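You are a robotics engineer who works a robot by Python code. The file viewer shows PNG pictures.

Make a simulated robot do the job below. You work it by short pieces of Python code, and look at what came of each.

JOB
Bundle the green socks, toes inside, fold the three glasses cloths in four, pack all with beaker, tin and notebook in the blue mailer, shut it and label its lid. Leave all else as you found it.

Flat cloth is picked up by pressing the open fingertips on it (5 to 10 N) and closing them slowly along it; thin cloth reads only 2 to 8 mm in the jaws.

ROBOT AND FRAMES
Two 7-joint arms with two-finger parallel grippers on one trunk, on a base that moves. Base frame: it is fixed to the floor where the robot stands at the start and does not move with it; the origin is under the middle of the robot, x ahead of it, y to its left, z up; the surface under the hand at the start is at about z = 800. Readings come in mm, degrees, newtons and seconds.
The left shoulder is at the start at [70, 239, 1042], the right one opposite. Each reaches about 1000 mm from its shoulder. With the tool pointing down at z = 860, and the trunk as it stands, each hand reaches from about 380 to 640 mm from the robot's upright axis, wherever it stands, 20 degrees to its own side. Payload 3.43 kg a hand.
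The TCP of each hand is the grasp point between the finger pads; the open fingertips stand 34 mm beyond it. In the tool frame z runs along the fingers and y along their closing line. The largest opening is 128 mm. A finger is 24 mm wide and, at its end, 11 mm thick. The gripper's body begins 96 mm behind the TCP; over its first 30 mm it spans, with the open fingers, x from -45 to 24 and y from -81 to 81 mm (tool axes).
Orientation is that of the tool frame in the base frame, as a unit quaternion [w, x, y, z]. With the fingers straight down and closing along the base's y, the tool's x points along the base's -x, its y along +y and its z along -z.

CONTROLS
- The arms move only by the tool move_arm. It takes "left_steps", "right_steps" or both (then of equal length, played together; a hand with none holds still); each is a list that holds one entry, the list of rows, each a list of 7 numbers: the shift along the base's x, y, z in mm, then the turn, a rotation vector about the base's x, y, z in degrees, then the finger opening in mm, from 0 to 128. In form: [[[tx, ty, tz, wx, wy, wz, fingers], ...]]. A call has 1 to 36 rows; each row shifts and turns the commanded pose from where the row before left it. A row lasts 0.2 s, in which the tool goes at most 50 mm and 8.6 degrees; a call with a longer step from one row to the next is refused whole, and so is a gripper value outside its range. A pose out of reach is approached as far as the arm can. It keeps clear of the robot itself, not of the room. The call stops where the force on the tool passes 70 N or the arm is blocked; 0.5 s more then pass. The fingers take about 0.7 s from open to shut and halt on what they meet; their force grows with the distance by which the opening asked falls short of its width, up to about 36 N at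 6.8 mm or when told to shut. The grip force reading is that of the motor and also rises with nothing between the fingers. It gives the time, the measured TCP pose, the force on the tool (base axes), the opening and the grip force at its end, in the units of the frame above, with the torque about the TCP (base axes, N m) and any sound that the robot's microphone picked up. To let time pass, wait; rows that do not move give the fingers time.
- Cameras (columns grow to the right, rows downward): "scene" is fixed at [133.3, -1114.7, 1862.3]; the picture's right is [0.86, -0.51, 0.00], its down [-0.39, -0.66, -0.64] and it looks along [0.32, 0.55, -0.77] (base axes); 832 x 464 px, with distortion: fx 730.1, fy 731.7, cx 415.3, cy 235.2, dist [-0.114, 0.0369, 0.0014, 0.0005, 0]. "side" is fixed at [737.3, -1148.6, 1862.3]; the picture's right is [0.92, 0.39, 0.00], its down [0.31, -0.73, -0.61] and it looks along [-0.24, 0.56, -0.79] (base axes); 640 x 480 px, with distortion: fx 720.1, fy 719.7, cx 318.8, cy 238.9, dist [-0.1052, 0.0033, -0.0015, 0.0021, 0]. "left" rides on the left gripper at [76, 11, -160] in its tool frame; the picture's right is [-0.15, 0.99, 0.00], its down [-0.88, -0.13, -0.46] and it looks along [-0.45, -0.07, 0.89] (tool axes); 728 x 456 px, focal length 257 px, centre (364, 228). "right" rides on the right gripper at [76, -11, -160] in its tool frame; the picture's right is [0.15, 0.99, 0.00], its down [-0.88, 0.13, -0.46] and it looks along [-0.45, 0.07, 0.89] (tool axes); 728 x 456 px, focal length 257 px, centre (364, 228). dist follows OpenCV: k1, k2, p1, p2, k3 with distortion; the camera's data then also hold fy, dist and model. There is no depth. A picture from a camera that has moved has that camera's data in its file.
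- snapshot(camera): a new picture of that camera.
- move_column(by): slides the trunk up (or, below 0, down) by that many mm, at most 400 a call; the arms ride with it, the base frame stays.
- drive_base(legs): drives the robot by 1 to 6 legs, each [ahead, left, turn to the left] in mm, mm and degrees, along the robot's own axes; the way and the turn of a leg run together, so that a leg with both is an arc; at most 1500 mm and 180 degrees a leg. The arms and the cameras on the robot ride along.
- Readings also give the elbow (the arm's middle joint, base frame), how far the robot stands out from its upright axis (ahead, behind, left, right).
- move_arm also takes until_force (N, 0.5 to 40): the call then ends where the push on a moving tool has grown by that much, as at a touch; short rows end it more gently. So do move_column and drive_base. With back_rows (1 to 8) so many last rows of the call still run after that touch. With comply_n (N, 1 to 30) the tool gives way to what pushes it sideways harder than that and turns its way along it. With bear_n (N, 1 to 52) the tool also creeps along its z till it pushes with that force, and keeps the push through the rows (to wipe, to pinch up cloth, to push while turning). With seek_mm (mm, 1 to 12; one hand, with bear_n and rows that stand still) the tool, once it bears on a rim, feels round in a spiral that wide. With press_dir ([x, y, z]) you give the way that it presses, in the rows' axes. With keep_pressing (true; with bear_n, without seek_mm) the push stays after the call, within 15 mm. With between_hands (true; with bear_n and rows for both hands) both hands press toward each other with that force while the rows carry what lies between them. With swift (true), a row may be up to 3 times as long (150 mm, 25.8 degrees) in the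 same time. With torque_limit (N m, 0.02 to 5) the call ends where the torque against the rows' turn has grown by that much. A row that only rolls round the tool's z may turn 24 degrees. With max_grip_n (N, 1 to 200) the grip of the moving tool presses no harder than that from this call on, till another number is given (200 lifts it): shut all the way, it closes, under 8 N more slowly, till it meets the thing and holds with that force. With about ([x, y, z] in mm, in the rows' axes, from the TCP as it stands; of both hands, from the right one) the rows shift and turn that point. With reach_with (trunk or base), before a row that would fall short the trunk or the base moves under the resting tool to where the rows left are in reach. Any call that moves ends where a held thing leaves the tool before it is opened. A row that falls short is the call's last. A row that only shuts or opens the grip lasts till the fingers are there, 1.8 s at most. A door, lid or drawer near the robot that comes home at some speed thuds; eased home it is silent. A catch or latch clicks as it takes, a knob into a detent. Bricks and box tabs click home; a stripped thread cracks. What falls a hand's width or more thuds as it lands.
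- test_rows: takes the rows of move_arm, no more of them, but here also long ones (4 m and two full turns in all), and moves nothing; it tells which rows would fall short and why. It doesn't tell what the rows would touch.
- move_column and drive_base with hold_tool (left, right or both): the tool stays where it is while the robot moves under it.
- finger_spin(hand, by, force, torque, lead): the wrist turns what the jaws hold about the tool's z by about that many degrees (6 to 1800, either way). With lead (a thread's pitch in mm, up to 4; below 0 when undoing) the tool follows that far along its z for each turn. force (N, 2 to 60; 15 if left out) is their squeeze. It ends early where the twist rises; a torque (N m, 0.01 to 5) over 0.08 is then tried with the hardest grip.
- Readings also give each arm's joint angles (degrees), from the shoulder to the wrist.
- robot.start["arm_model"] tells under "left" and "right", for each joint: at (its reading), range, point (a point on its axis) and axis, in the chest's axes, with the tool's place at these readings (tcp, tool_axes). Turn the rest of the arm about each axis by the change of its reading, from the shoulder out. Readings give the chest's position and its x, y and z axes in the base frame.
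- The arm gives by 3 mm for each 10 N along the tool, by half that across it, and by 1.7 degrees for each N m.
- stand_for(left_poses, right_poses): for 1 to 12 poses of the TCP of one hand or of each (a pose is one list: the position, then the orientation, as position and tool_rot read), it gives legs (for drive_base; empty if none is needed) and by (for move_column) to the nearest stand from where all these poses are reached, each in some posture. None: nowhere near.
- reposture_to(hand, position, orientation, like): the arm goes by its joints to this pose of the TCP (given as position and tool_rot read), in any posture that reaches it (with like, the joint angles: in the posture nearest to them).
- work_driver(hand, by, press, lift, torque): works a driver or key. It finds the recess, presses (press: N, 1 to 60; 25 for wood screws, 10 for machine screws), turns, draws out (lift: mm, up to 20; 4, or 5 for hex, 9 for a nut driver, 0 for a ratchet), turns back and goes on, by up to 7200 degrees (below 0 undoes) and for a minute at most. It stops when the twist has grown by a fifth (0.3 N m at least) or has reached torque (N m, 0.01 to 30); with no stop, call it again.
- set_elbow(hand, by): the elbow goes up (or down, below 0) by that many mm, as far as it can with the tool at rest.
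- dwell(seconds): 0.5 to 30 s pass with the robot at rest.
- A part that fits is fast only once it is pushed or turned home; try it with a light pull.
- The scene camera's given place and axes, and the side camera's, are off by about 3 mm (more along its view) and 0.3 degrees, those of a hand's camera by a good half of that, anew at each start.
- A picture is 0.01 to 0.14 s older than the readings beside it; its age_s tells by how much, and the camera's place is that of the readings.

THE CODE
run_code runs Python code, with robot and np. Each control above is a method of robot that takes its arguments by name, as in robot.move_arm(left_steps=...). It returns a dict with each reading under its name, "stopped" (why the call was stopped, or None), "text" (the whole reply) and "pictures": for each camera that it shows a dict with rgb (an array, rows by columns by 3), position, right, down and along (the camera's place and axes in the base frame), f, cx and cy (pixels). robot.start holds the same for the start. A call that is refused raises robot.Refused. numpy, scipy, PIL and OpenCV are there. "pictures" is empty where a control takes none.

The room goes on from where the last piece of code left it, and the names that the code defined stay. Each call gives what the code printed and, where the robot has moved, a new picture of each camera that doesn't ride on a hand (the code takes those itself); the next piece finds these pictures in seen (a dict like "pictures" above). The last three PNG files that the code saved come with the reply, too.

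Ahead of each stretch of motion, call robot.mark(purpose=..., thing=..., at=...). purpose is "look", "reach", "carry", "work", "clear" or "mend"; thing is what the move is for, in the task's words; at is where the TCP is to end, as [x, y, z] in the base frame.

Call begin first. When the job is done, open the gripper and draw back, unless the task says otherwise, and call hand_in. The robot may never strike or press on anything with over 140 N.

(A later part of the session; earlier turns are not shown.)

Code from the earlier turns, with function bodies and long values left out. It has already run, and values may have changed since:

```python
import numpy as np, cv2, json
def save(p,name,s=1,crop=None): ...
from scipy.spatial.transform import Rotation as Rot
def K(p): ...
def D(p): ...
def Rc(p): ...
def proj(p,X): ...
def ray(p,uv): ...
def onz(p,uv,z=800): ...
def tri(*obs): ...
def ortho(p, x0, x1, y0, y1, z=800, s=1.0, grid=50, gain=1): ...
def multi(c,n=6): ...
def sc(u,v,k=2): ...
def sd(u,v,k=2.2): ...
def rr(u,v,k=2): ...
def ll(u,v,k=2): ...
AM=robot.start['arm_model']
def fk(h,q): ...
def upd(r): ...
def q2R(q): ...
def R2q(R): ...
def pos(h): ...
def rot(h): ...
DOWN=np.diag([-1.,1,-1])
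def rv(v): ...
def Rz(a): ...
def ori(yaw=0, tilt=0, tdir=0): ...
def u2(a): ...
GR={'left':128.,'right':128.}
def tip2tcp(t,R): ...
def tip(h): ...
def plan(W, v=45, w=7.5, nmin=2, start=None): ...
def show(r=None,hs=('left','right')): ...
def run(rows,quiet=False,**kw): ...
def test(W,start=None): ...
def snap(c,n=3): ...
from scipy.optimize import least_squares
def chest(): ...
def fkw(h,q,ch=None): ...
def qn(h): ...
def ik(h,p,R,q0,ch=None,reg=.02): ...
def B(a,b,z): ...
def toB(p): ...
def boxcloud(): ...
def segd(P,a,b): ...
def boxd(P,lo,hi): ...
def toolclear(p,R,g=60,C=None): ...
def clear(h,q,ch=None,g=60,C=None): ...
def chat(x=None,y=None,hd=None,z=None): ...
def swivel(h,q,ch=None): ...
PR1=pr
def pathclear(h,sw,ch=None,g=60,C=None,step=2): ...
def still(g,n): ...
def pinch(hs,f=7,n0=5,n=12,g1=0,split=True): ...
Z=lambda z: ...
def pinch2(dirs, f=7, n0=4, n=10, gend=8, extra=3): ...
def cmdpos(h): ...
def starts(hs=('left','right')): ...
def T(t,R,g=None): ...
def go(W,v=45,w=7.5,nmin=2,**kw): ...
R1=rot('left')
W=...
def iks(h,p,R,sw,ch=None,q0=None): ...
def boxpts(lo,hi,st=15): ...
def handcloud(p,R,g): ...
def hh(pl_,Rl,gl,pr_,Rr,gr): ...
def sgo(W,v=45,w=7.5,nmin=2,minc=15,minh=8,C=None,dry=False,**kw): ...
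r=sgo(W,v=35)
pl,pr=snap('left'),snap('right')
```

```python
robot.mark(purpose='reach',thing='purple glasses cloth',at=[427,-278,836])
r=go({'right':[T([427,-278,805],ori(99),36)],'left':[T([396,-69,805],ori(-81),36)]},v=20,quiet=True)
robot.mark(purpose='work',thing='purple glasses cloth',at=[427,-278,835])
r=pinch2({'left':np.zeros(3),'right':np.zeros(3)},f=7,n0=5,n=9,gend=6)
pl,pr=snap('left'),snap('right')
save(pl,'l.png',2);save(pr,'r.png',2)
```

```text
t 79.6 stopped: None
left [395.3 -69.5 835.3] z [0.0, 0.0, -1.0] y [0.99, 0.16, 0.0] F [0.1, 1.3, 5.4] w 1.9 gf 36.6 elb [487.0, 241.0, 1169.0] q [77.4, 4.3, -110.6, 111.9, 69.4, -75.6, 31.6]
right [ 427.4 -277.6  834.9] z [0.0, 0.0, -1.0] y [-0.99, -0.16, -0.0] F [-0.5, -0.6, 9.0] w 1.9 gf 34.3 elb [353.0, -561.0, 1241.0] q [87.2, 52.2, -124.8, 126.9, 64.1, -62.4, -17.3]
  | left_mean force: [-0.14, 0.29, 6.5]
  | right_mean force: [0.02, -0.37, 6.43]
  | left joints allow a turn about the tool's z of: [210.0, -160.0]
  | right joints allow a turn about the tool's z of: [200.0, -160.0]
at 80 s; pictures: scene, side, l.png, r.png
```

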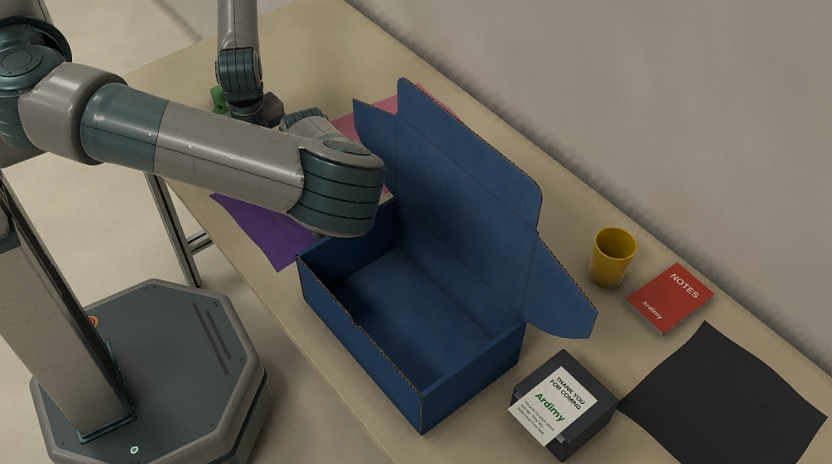

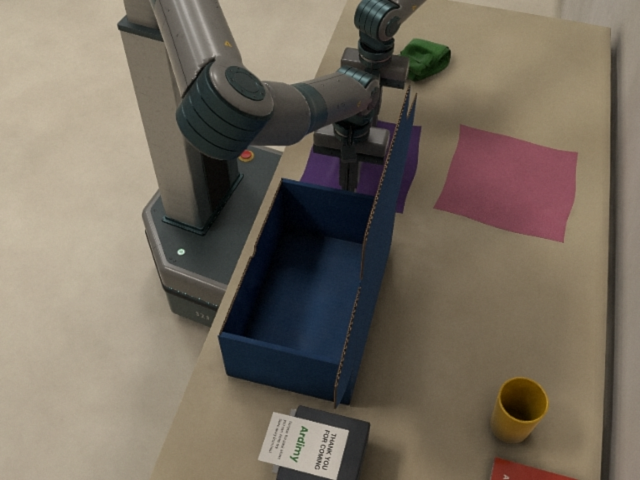

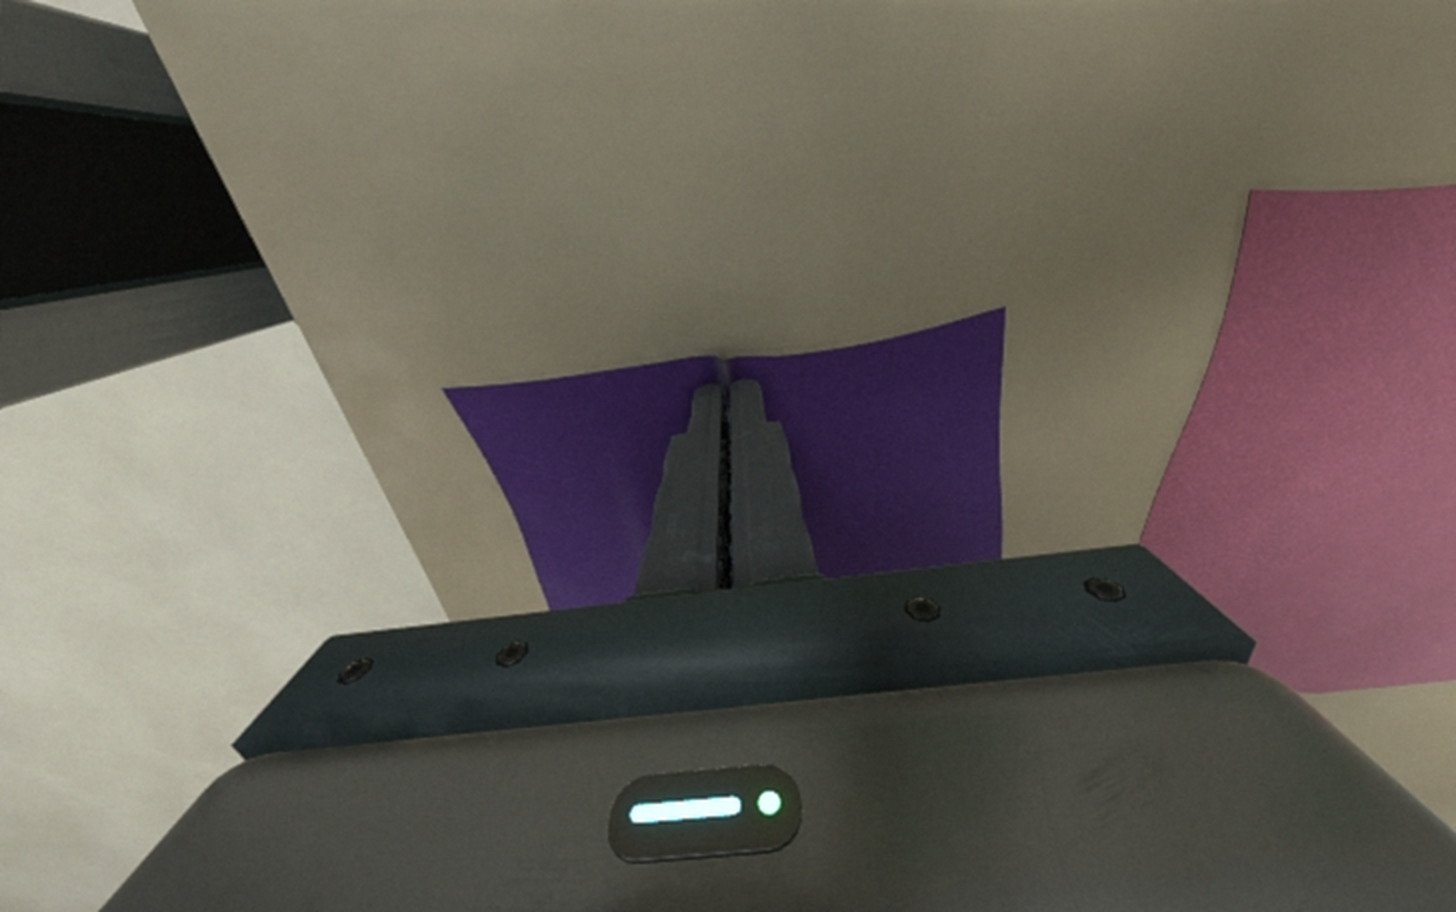

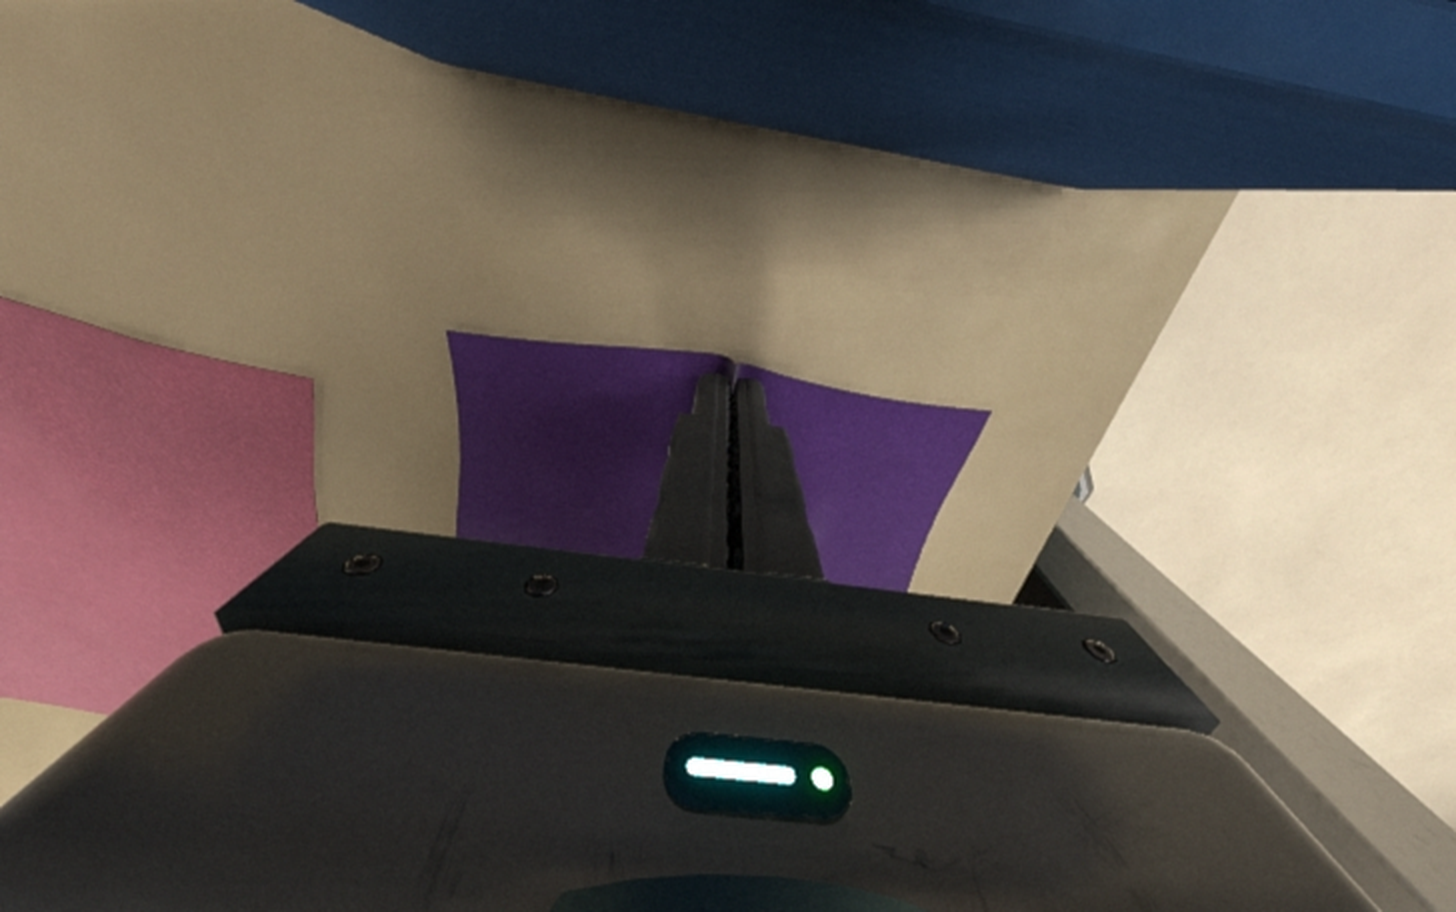

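```python
def pair(c,yaw,d,z,tilt=0,tdir=0,g=None,lean=0):
    # two hands side by side, closing along the direction yaw; lean: fingers toward each other
    c=np.array([c[0],c[1],z],float);s=u2(yaw+90)*d/2
    Tm=ori(0,tilt,tdir)@DOWN.T
    return T(c+s,Tm@ori(yaw-90,lean,yaw-90),g),T(c-s,Tm@ori(yaw+90,lean,yaw+90),g)
def both(*ps): return {'left':[p[0] for p in ps],'right':[p[1] for p in ps]}
robot.mark(purpose='work',thing='purple glasses cloth',at=[385,-165,962])
r=sgo(both(pair([411,-173.5],8.8,210,860),pair([408,-168],8.8,210,915),pair([395,-115],4,210,932),pair([385,-60],0,210,928)),v=28)
pl,pr=snap('left'),snap('right')
save(pl,'l.png',2);save(pr,'r.png',2);save(snap('side'),'s.png',5,(260,20,480,220))
```

```text
left sw 5 min ('body', 158) row 0 of 10 maxerr 0.0 qend [  87.2   21.3 -101.4  132.4   79.7  -82.7   22. ]
right sw 24 min ('body', 23) row 0 of 10 maxerr 0.0 qend [ 103.5   36.  -122.7  140.4   77.7  -65.9   13.8]
hands (('wrist', 110), 0)
t 82.3 stopped: None
left [384.5  45.5 961.7] z [0.0, 0.0, -1.0] y [1.0, -0.0, 0.0] F [-0.3, -0.9, 0.0] w 1.9 gf 35.5 elb [481.0, 362.0, 1261.0] q [89.5, 20.9, -103.5, 133.5, 79.8, -80.6, 23.5]
right [ 384.3 -165.5  962.1] z [-0.0, -0.0, -1.0] y [-1.0, 0.0, 0.0] F [0.3, 0.3, -0.2] w 1.9 gf 34.7 elb [423.0, -482.0, 1306.0] q [97.8, 38.4, -114.9, 141.1, 78.0, -72.8, 13.3]
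  | left joints allow a turn about the tool's z of: [200.0, -150.0]
  | right joints allow a turn about the tool's z of: [160.0, -190.0]
at 84 s; pictures: scene, side, l.png, r.png, s.png
```

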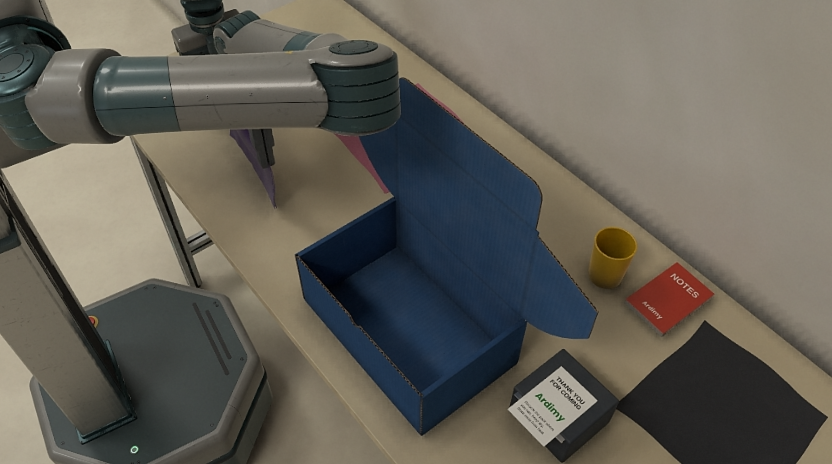

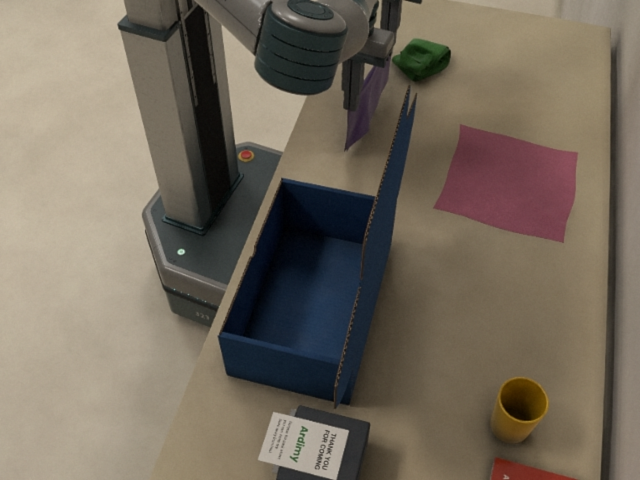

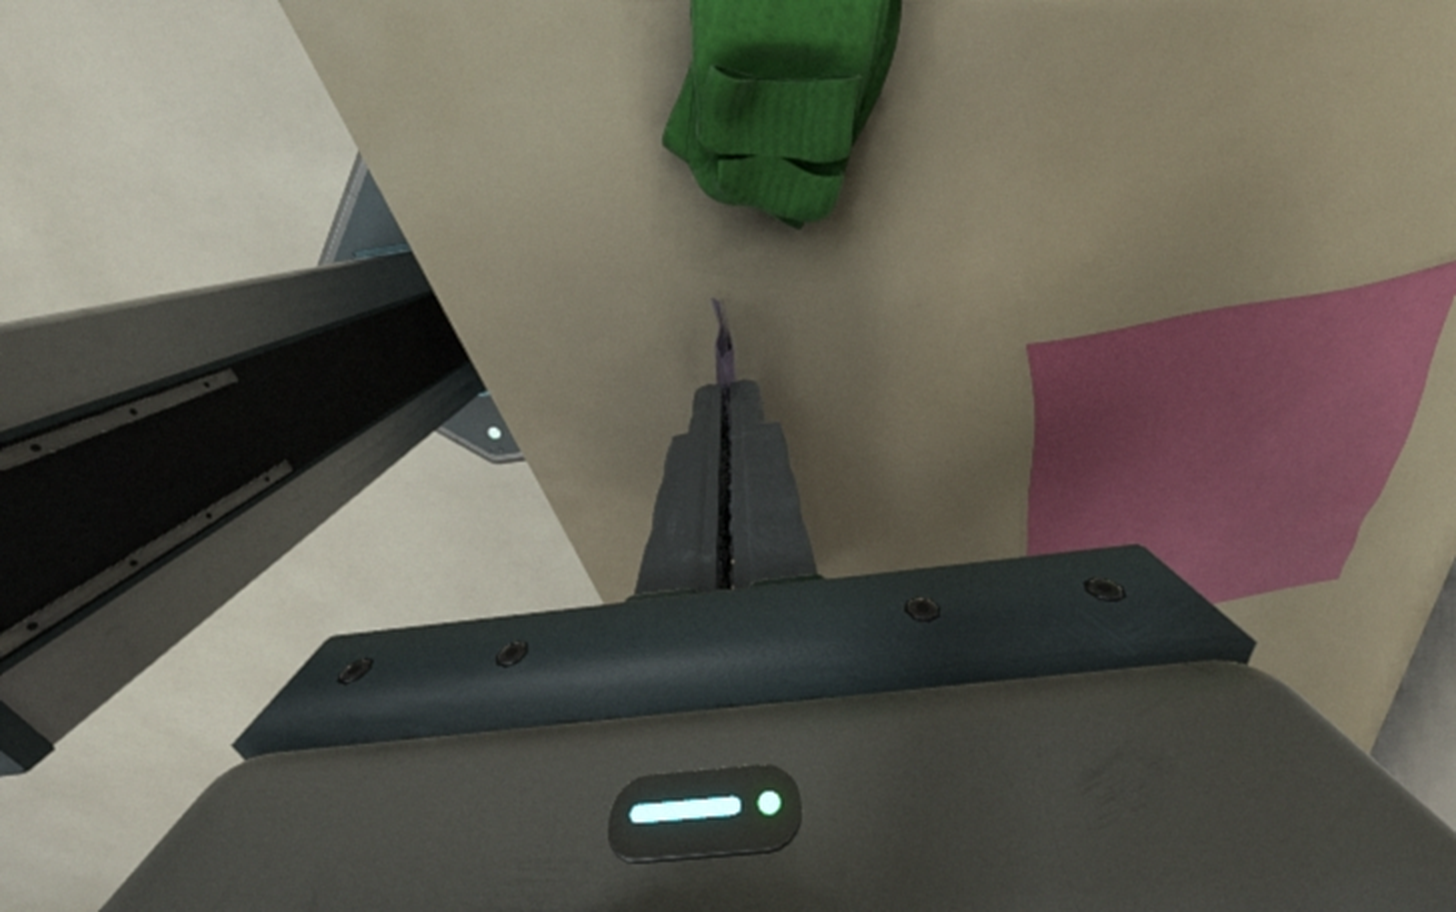

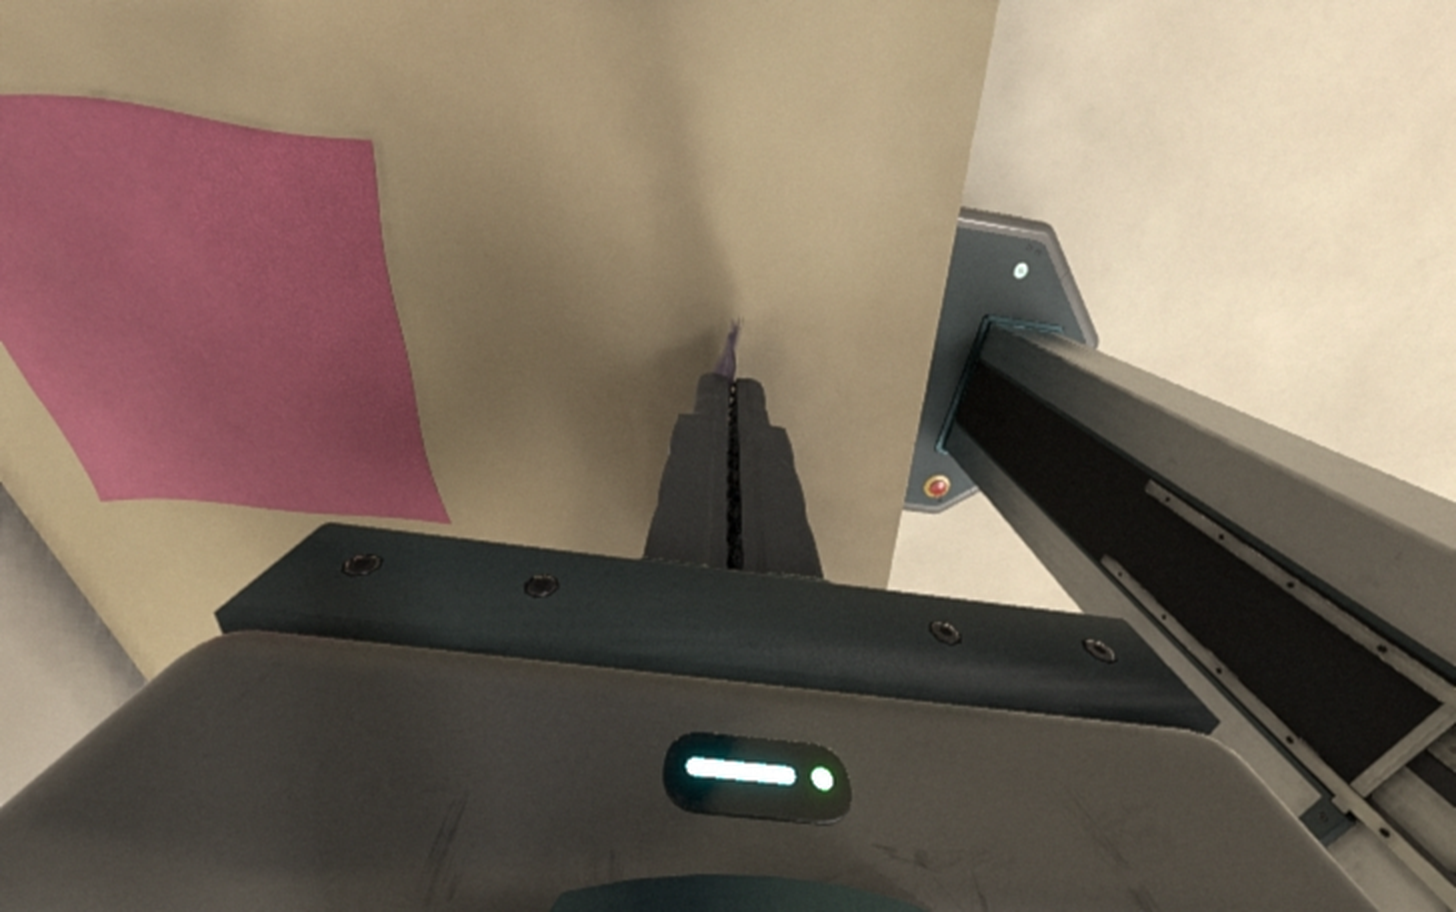

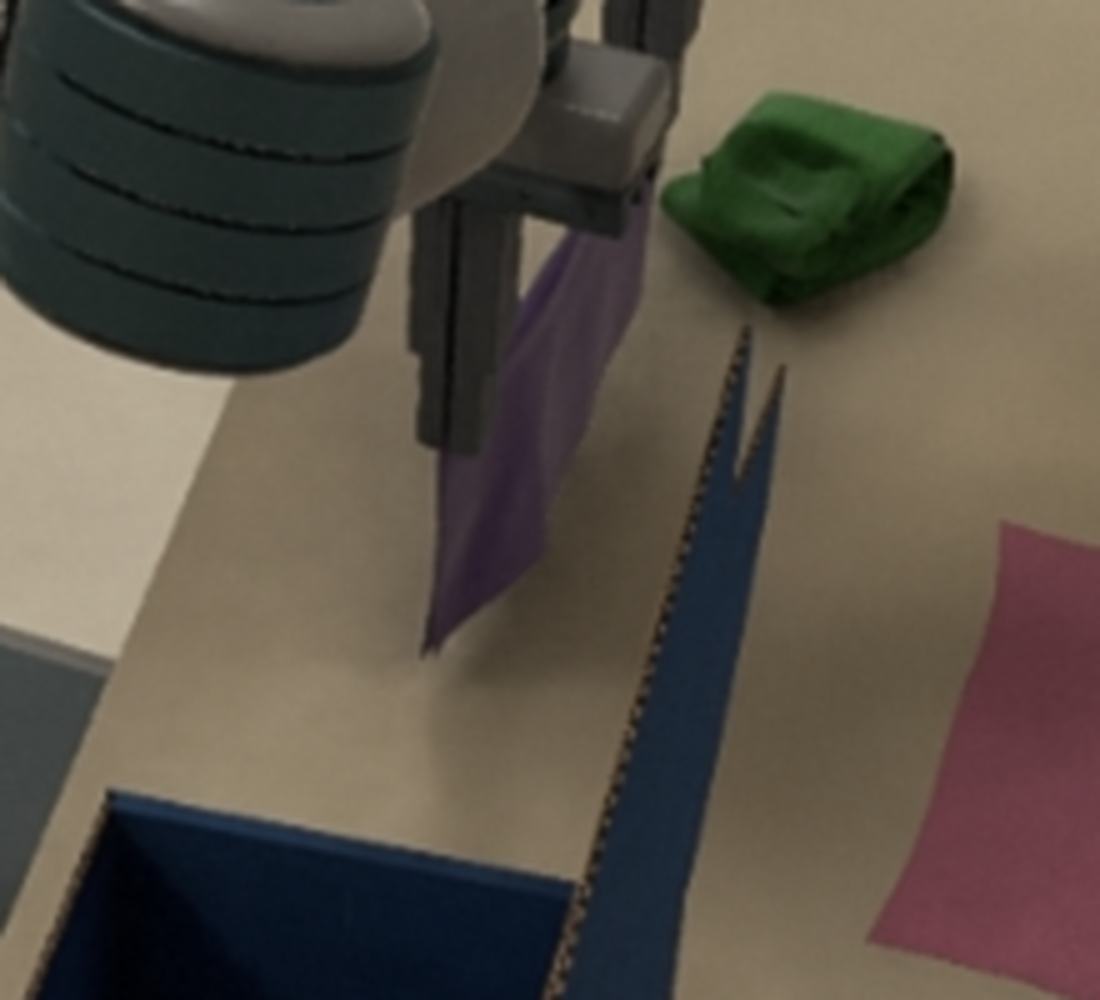

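```python
def lay(c0,yaw,d,zt=801,L=107,tilt=15,ext=12):
    e=u2(yaw)[:2];c0=np.array(c0,float)
    return [pair(c0+e*s,yaw,d,zt+h,t,yaw+180) for s,h,t in((0,L+6,0),(28,L-12,0),(75,L-55,tilt*.5),(L+ext,9,tilt))]
W=both(*lay([380,-40],-15,210))
rows=plan(W,25,7.5,2,starts());pathclear('right',8,g=2);pathclear('right',15,g=2);print(swivel('right',qn('right')))
sgo(W,v=25,dry=True)
```

```text
right sw 8 min ('fore', -31) row 11 of 12 maxerr 0.0 qend [  76.    39.2 -103.3  107.9   87.8  -73.9   -6.9]
right sw 15 min ('fore', -27) row 11 of 12 maxerr 0.0 qend [  82.1   37.7 -112.   107.9   91.   -67.7   -6.8]
16.835495018854715
left sw 8 min ('wrist', 225) row 10 of 11 maxerr 0.0 qend [  78.9   14.1 -105.4   87.5   92.9  -79.3  -31.8]
right sw 17 min ('fore', -26) row 11 of 11 maxerr 0.0 qend [  83.6   37.2 -114.2  107.9   91.9  -66.1   -6.8]
hands (('wrist', 108), 2)
at 84 s; pictures: scene, side
```

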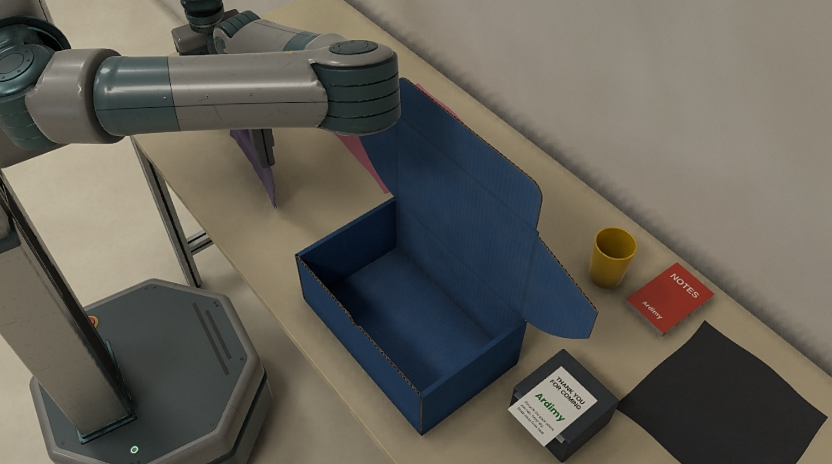

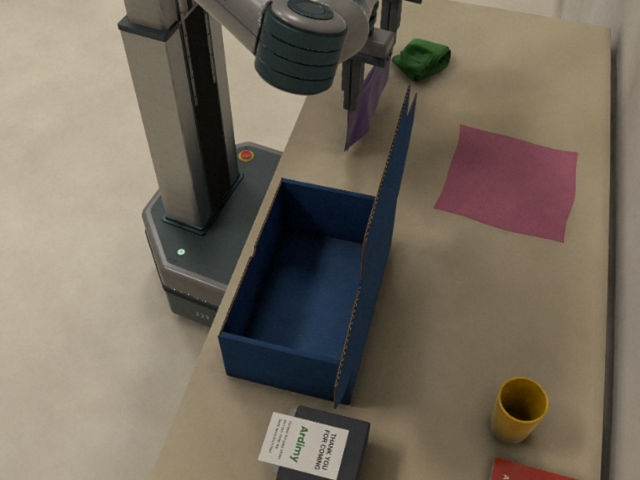

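```python
def lay(c0,yaw,d,zt=801,L=107,tilt=15,ext=12,back=False):
    a=yaw+(180 if back else 0);e=u2(a)[:2];c0=np.array(c0,float)
    return [pair(c0+e*s,yaw,d,zt+h,t,a+180) for s,h,t in((0,L+6,0),(28,L-12,0),(75,L-55,tilt*.5),(L+ext,9,tilt))]
for name,W in {'a':both(*lay([375,-35],-18,210,tilt=0)),'b':both(pair([430,-48],-5,210,925),*lay([455,-48],-5,210,tilt=8,back=True)),'c':both(pair([430,-48],0,210,925),*lay([450,-48],0,210,tilt=0,back=True))}.items():
    print(name);rows=plan(W,25,7.5,2,starts());pathclear('right',8,g=2);sgo(W,v=25,dry=True)
```

```text
a
right sw 8 min ('fore', 32) row 10 of 11 maxerr 1.1 qend [  75.9   40.2 -106.   122.    66.8  -75.1   14.4]
left sw 8 min ('body', 220) row 10 of 10 maxerr 0.0 qend [  79.5   18.4 -106.9  102.9   75.2  -73.   -19.8]
right sw 17 min ('fore', 27) row 10 of 10 maxerr 1.1 qend [  84.    37.7 -116.8  122.    68.5  -67.3   17.8]
hands (('wrist', 107), 2)
right hand would fall short: row 3 (row 3: joint 4 at its end (1 is at the shoulder); short by 16.0 mm and 7.0 degrees; another posture of the arm reaches the last pose; with reach_with the robot looks for a place from which the rows are in reach)
b
right sw 8 min ('fore', 35) row 4 of 12 maxerr 1.1 qend [  71.7   32.2 -117.   144.    44.3  -87.2   33.8]
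left sw 8 min ('body', 258) row 4 of 11 maxerr 0.0 qend [  75.8   19.7 -117.3  137.2   49.9  -83.4   29.9]
right sw 17 min ('upper', 37) row 11 of 11 maxerr 1.1 qend [  78.9   28.4 -125.6  144.    43.9  -81.    40.2]
hands (('wrist', 110), 0)
c
right sw 8 min ('fore', 34) row 4 of 12 maxerr 0.0 qend [  72.7   37.1 -112.8  139.9   55.2  -80.5   18.6]
left sw 8 min ('body', 261) row 0 of 11 maxerr 0.0 qend [  77.    19.1 -115.5  133.5   60.1  -78.2   30.5]
right sw 17 min ('fore', 40) row 6 of 11 maxerr 0.0 qend [  80.6   33.8 -122.5  139.9   54.8  -73.3   23.8]
hands (('wrist', 110), 0)
at 84 s; pictures: scene, side
```

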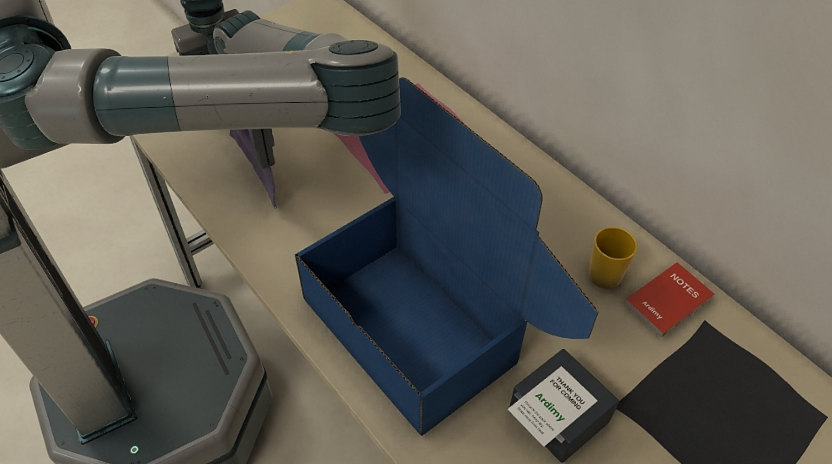

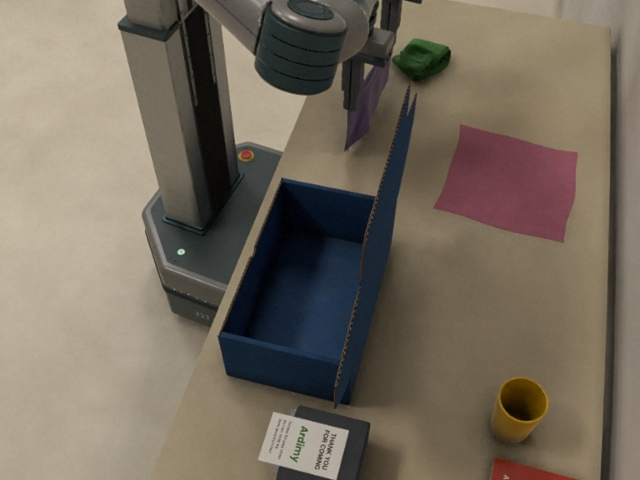

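```python
robot.mark(purpose='work',thing='purple glasses cloth',at=[331,-153,844])
r=sgo(both(pair([430,-48],0,210,925),*lay([452,-48],0,210,tilt=0,back=True)),v=25)
pl=snap('left');save(pl,'l0.png',2)
robot.mark(purpose='clear',thing='purple glasses cloth',at=[350,-153,900])
r=sgo(both(pair([327,-48],0,210,811,g=34)),v=3,nmin=4)
pl,pr=snap('left'),snap('right')
save(pl,'l.png',2);save(np.hstack([ortho(pl,260,520,-210,120,z=802,s=2.4),ortho(pr,260,520,-210,120,z=802,s=2.4)]),'o.png')
```

```text
left sw 8 min ('body', 261) row 0 of 11 maxerr 0.0 qend [  77.    19.2 -115.4  133.3   60.2  -78.1   30.1]
right sw 17 min ('fore', 39) row 6 of 11 maxerr 0.0 qend [  80.7   33.9 -122.4  139.7   55.   -73.2   23.4]
hands (('wrist', 110), 0)
t 86.3 stopped: None
left [333.6  57.  844. ] z [-0.0, -0.0, -1.0] y [1.0, -0.0, -0.0] F [-0.1, 0.0, 0.7] w 1.9 gf 36.2 elb [466.0, 359.0, 1156.0] q [75.5, 20.2, -113.6, 133.9, 59.7, -79.7, 29.3]
right [ 333.4 -153.   844. ] z [0.0, 0.0, -1.0] y [-1.0, 0.0, -0.0] F [0.2, -0.2, 0.4] w 1.9 gf 34.0 elb [434.0, -454.0, 1194.0] q [80.5, 33.7, -122.1, 140.2, 54.7, -73.8, 24.0]
  | left joints allow a turn about the tool's z of: [230.0, -160.0]
  | right joints allow a turn about the tool's z of: [180.0, -210.0]
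left sw 6 min ('body', 289) row 0 of 4 maxerr 0.0 qend [  75.5   19.4 -113.9  134.1   59.8  -80.1   30.3]
right sw 17 min ('fore', 58) row 0 of 4 maxerr 0.0 qend [  80.2   33.9 -122.3  140.6   54.5  -73.9   24.3]
hands (('wrist', 110), 2)
t 87.7 stopped: None
left [327.   57.1 844.5] z [0.0, 0.0, -1.0] y [1.0, 0.0, 0.0] F [0.8, -0.2, -0.5] w 33.6 gf 0.1 elb [467.0, 355.0, 1154.0] q [75.2, 19.6, -113.7, 134.6, 59.5, -80.8, 30.6]
right [ 327.1 -153.1  845. ] z [0.0, 0.0, -1.0] y [-1.0, 0.0, 0.0] F [0.4, 0.1, 0.1] w 33.6 gf 0.0 elb [433.0, -454.0, 1191.0] q [80.1, 33.7, -122.1, 141.1, 54.3, -74.4, 24.9]
  | left joints allow a turn about the tool's z of: [230.0, -160.0]
  | right joints allow a turn about the tool's z of: [180.0, -210.0]
at 88 s; pictures: scene, side, l0.png, l.png, o.png
```

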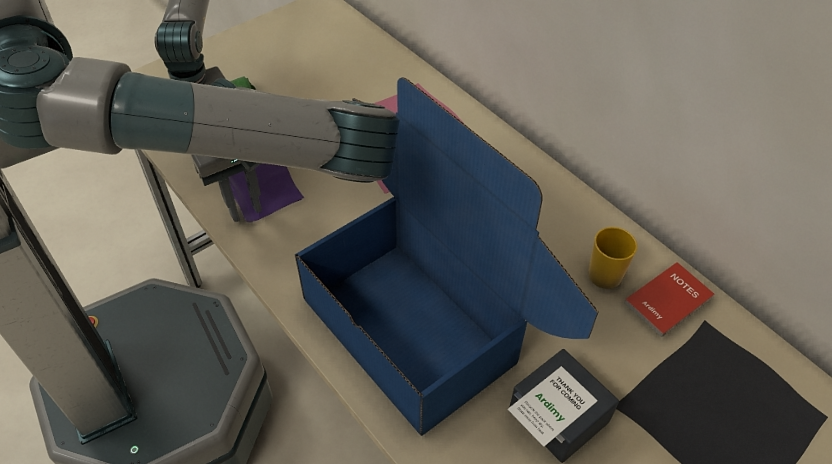

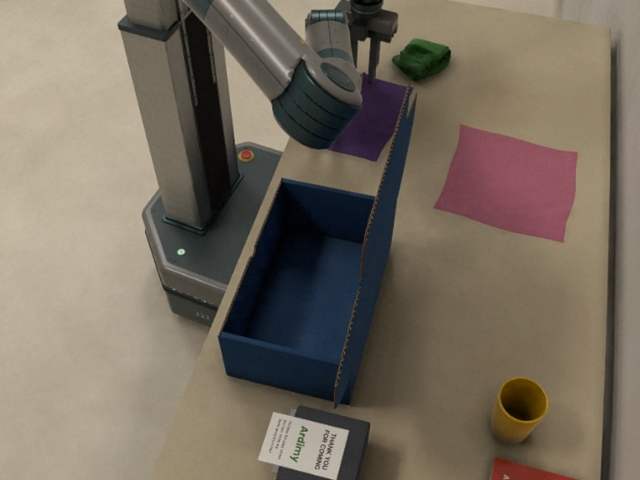

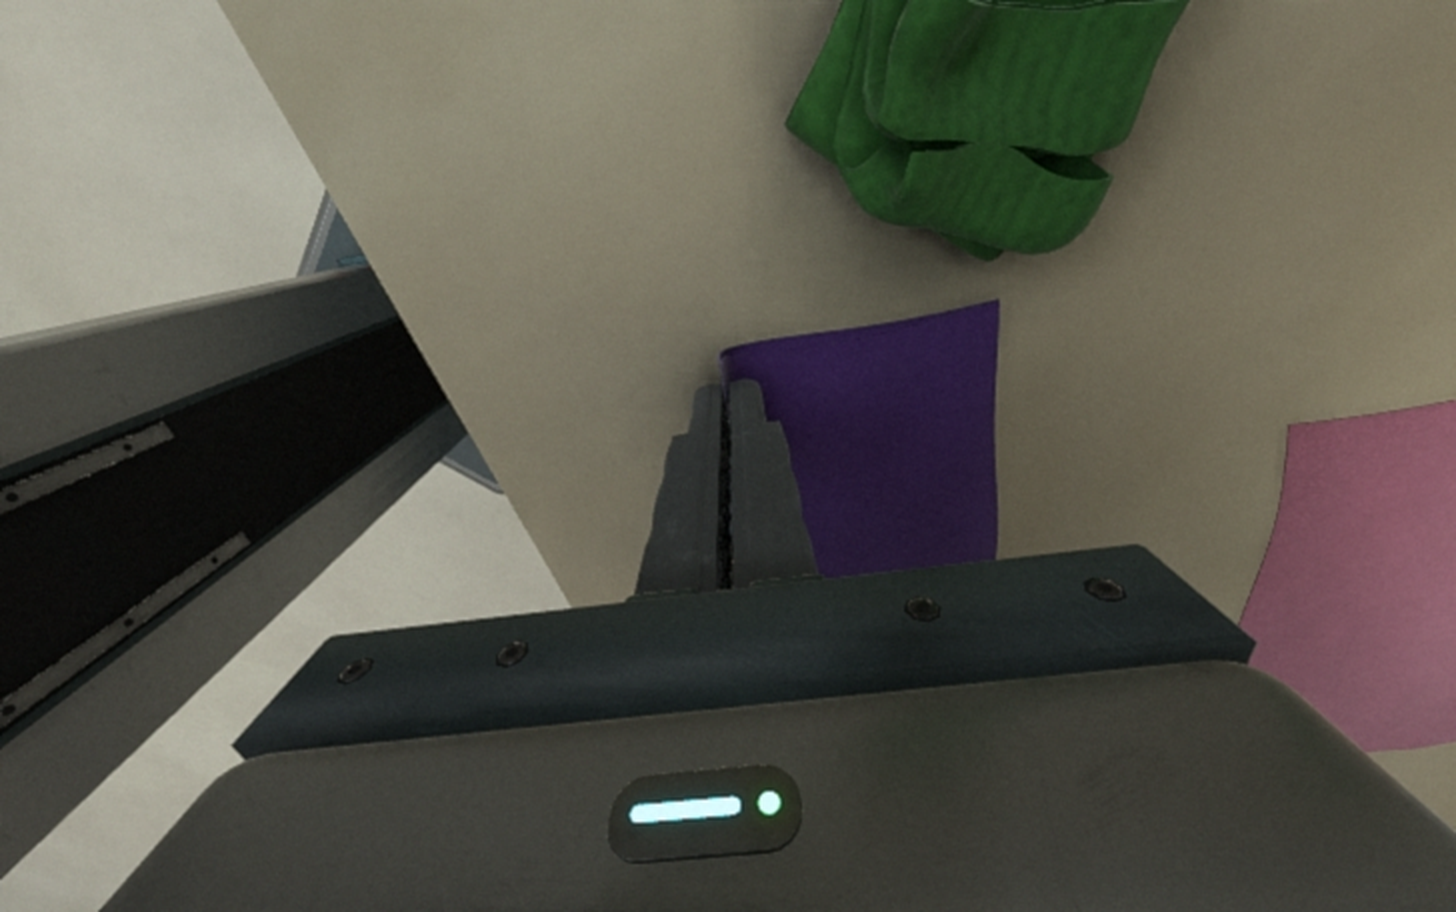

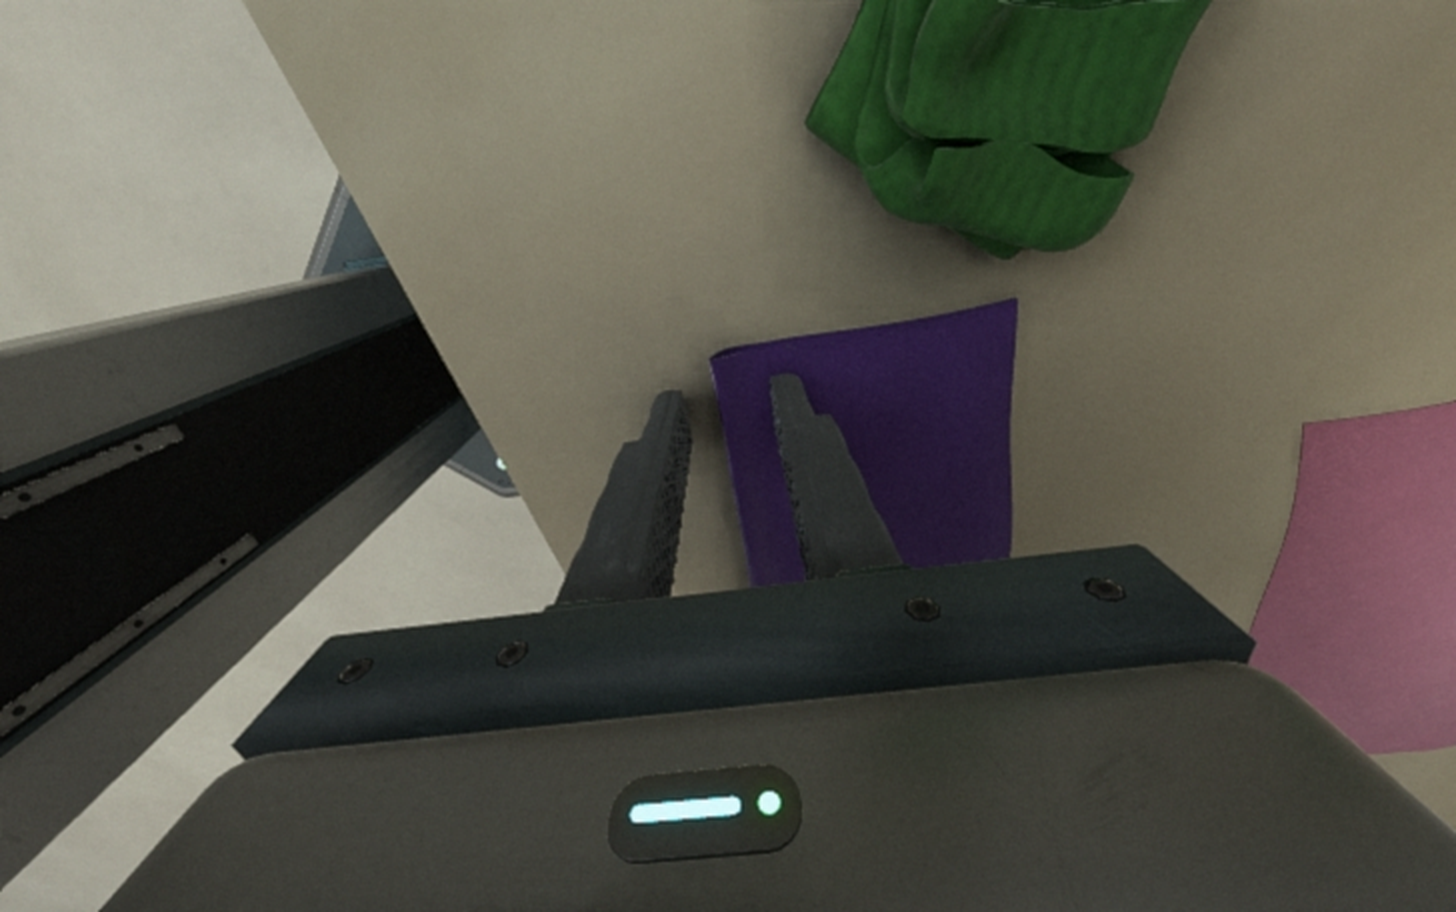

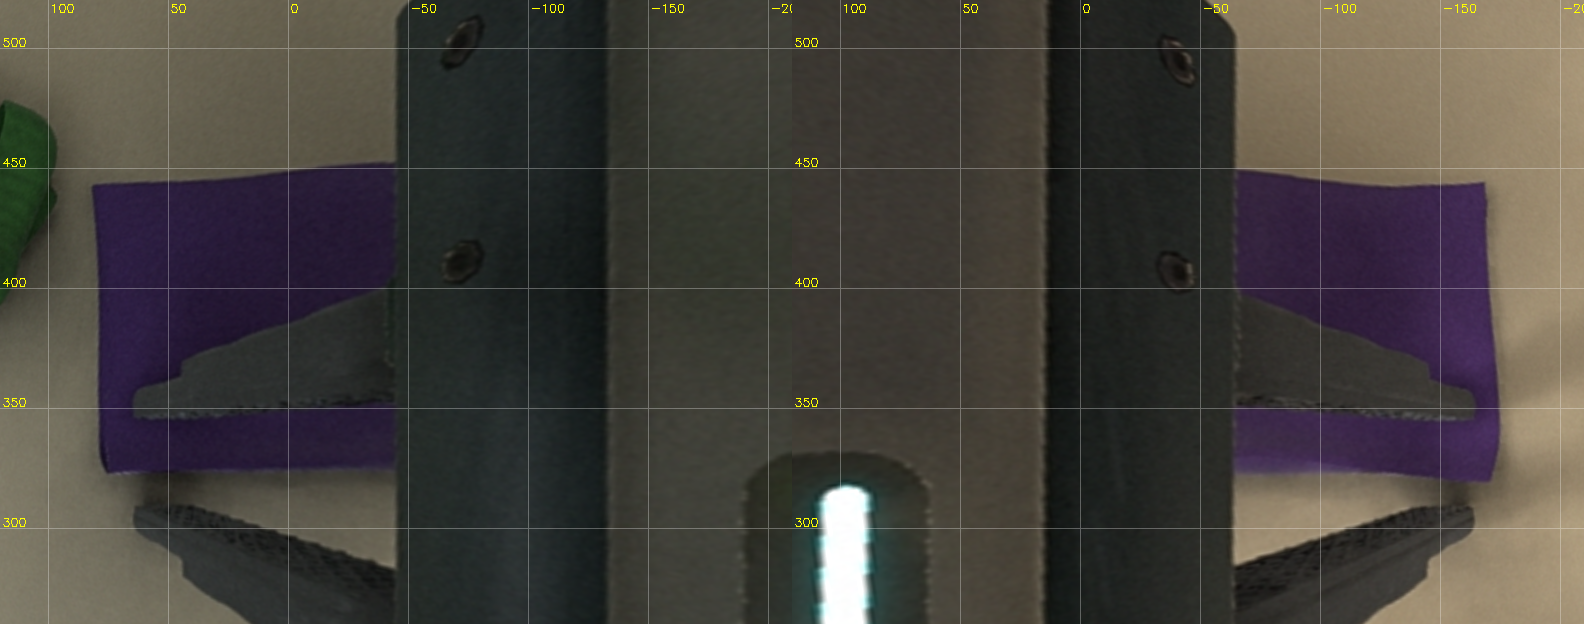

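```python
print([onz(pr_,(u/2,v/2),801) for pr_,u,v in[]])
robot.mark(purpose='reach',thing='purple glasses cloth',at=[385,-46,840])
W={'left':[T([345,60,845],ori(-90),36),T([500,50,890],ori(-88),36),T([670,3,860],ori(-87),36),T([701,-4,825],ori(-87),36)],
   'right':[T([340,-148,840],ori(85),36),T([360,-115,858],ori(55),38),T([380,-62,845],ori(15),40),T([385,-46,825],ori(0),40)]}
r=sgo(W,v=45,w=8)
pl,pr=snap('left'),snap('right')
save(ortho(pl,540,880,-150,100,z=801,s=2.6),'o1.png');save(ortho(pr,280,500,-210,120,z=802,s=3),'o.png')
```

```text
[]
left sw 5 min ('body', 216) row 10 of 13 maxerr 0.0 qend [  79.1    5.  -100.4   59.3   86.2  -74.9  -31.2]
right sw 16 min ('upper', 6) row 13 of 13 maxerr 0.0 qend [  85.8   17.7 -118.5  126.9   67.7  -69.2  114.4]
hands (('body', 77), 4)
Traceback (most recent call last):
  File "code37", line 6, in <module>
    r=sgo(W,v=45,w=8)
  File "code31", line 32, in sgo
    if not ok: raise RuntimeError('not run')
               ^^^^^^^^^^^^^^^^^^^^^^^^^^^^^
RuntimeError: not run
at 88 s; pictures: scene, side
```

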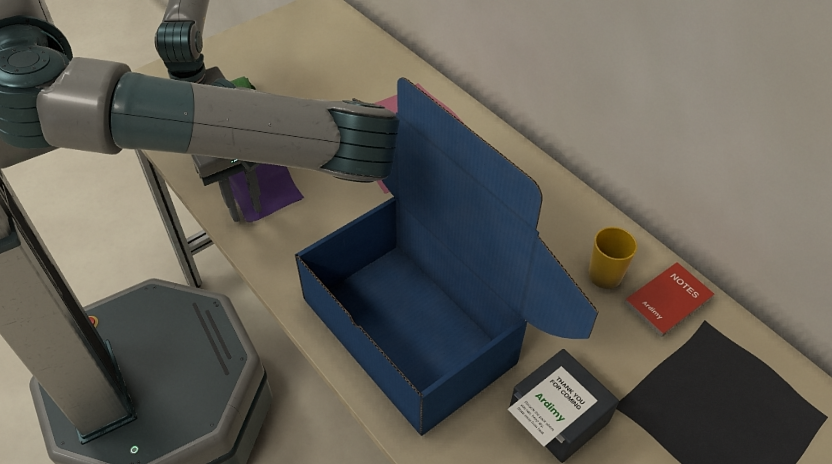

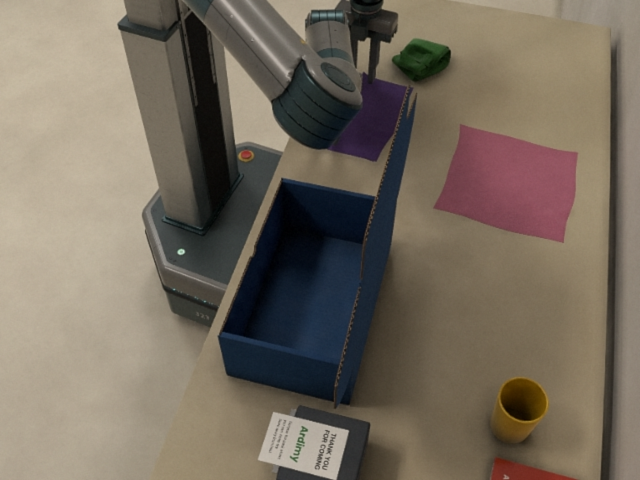

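```python
def jac(h,q,ch=None):
    p,R,_=fkw(h,q,ch);J=np.zeros((6,7))
    for i in range(7):
        d=np.zeros(7);d[i]=.05;p2,R2,_=fkw(h,q+d,ch);J[:3,i]=(p2-p)/.05;J[3:,i]=300*Rot.from_matrix(R2@R.T).as_rotvec()/.05
    return p,R,J
def simik(h,ps,Rs,q=None,ch=None):
    q=qn(h) if q is None else q.copy();off=ps[0]-fkw(h,q,ch)[0];out=[q.copy()]
    for p,R in zip(ps[1:],Rs[1:]):
        for it in range(3):
            a,Bm,J=jac(h,q,ch);e=np.r_[p-off-a,300*Rot.from_matrix(R@Bm.T).as_rotvec()]
            q=q+np.linalg.pinv(J)@e*(.5 if it==0 else 1)
        out.append(q.copy())
    return out
r=upd(robot.set_elbow(hand='right',by=110));show(r,['right']);print(swivel('right',qn('right')))
rows=plan(W,45,8,2,starts())
pred={h:simik(h,*plan.poses[h])[-1] for h in W};print(pred,[swivel(h,pred[h]) for h in W])
r=sgo(W,v=45,w=8,minc=30)
print([swivel(h,qn(h)) for h in W])
pl,pr=snap('left'),snap('right')
save(ortho(pl,540,880,-150,100,z=801,s=2.6),'o1.png');save(ortho(pr,280,500,-210,120,z=802,s=3),'o.png')
```

```text
t 89.2 stopped: None
right [ 327.2 -153.   845.1] z [0.0, 0.0, -1.0] y [-1.0, 0.0, 0.0] F [0.2, 0.0, -0.1] w 33.6 gf 0.0 elb [484.0, -349.0, 1306.1] q [98.3, 17.2, -146.6, 141.0, 47.0, -52.3, 45.0]
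44.63772720947296
{'left': array([  80.3,    5.1, -102.7,   60. ,   88.1,  -73.5,  -30.7]), 'right': array([  91. ,   14.3, -124.6,  127.2,   68.3,  -62.6,  117.9])} [np.float64(7.835575378430147), np.float64(23.678252358740345)]
left sw 5 min ('body', 216) row 10 of 13 maxerr 0.0 qend [  79.     5.  -100.4   59.2   86.2  -74.8  -31.2]
right sw 45 min ('fore', 49) row 0 of 13 maxerr 0.0 qend [ 103.1    3.5 -139.7  126.8   68.   -43.6  126.7]
hands (('body', 77), 4)
t 92.5 stopped: None
left [701.3  -3.7 858.4] z [-0.01, -0.0, -1.0] y [1.0, 0.05, -0.01] F [0.3, -0.4, -1.0] w 36.5 gf 0.1 elb [492.0, 249.0, 1193.0] q [80.2, 5.5, -102.3, 60.5, 88.1, -73.6, -30.8]
right [384.6 -45.5 859.3] z [-0.01, 0.0, -1.0] y [0.0, 1.0, 0.0] F [-0.2, -0.4, 0.4] w 39.7 gf 0.2 elb [480.0, -350.0, 1206.0] q [82.6, 18.9, -114.8, 127.3, 67.1, -73.2, 113.5]
  | left joints allow a turn about the tool's z of: [140.0, -200.0]
  | right joints allow a turn about the tool's z of: [80.0, -300.0]
[np.float64(7.407538151677169), np.float64(11.79588248627608)]
at 92 s; pictures: scene, side, o1.png, o.png
```

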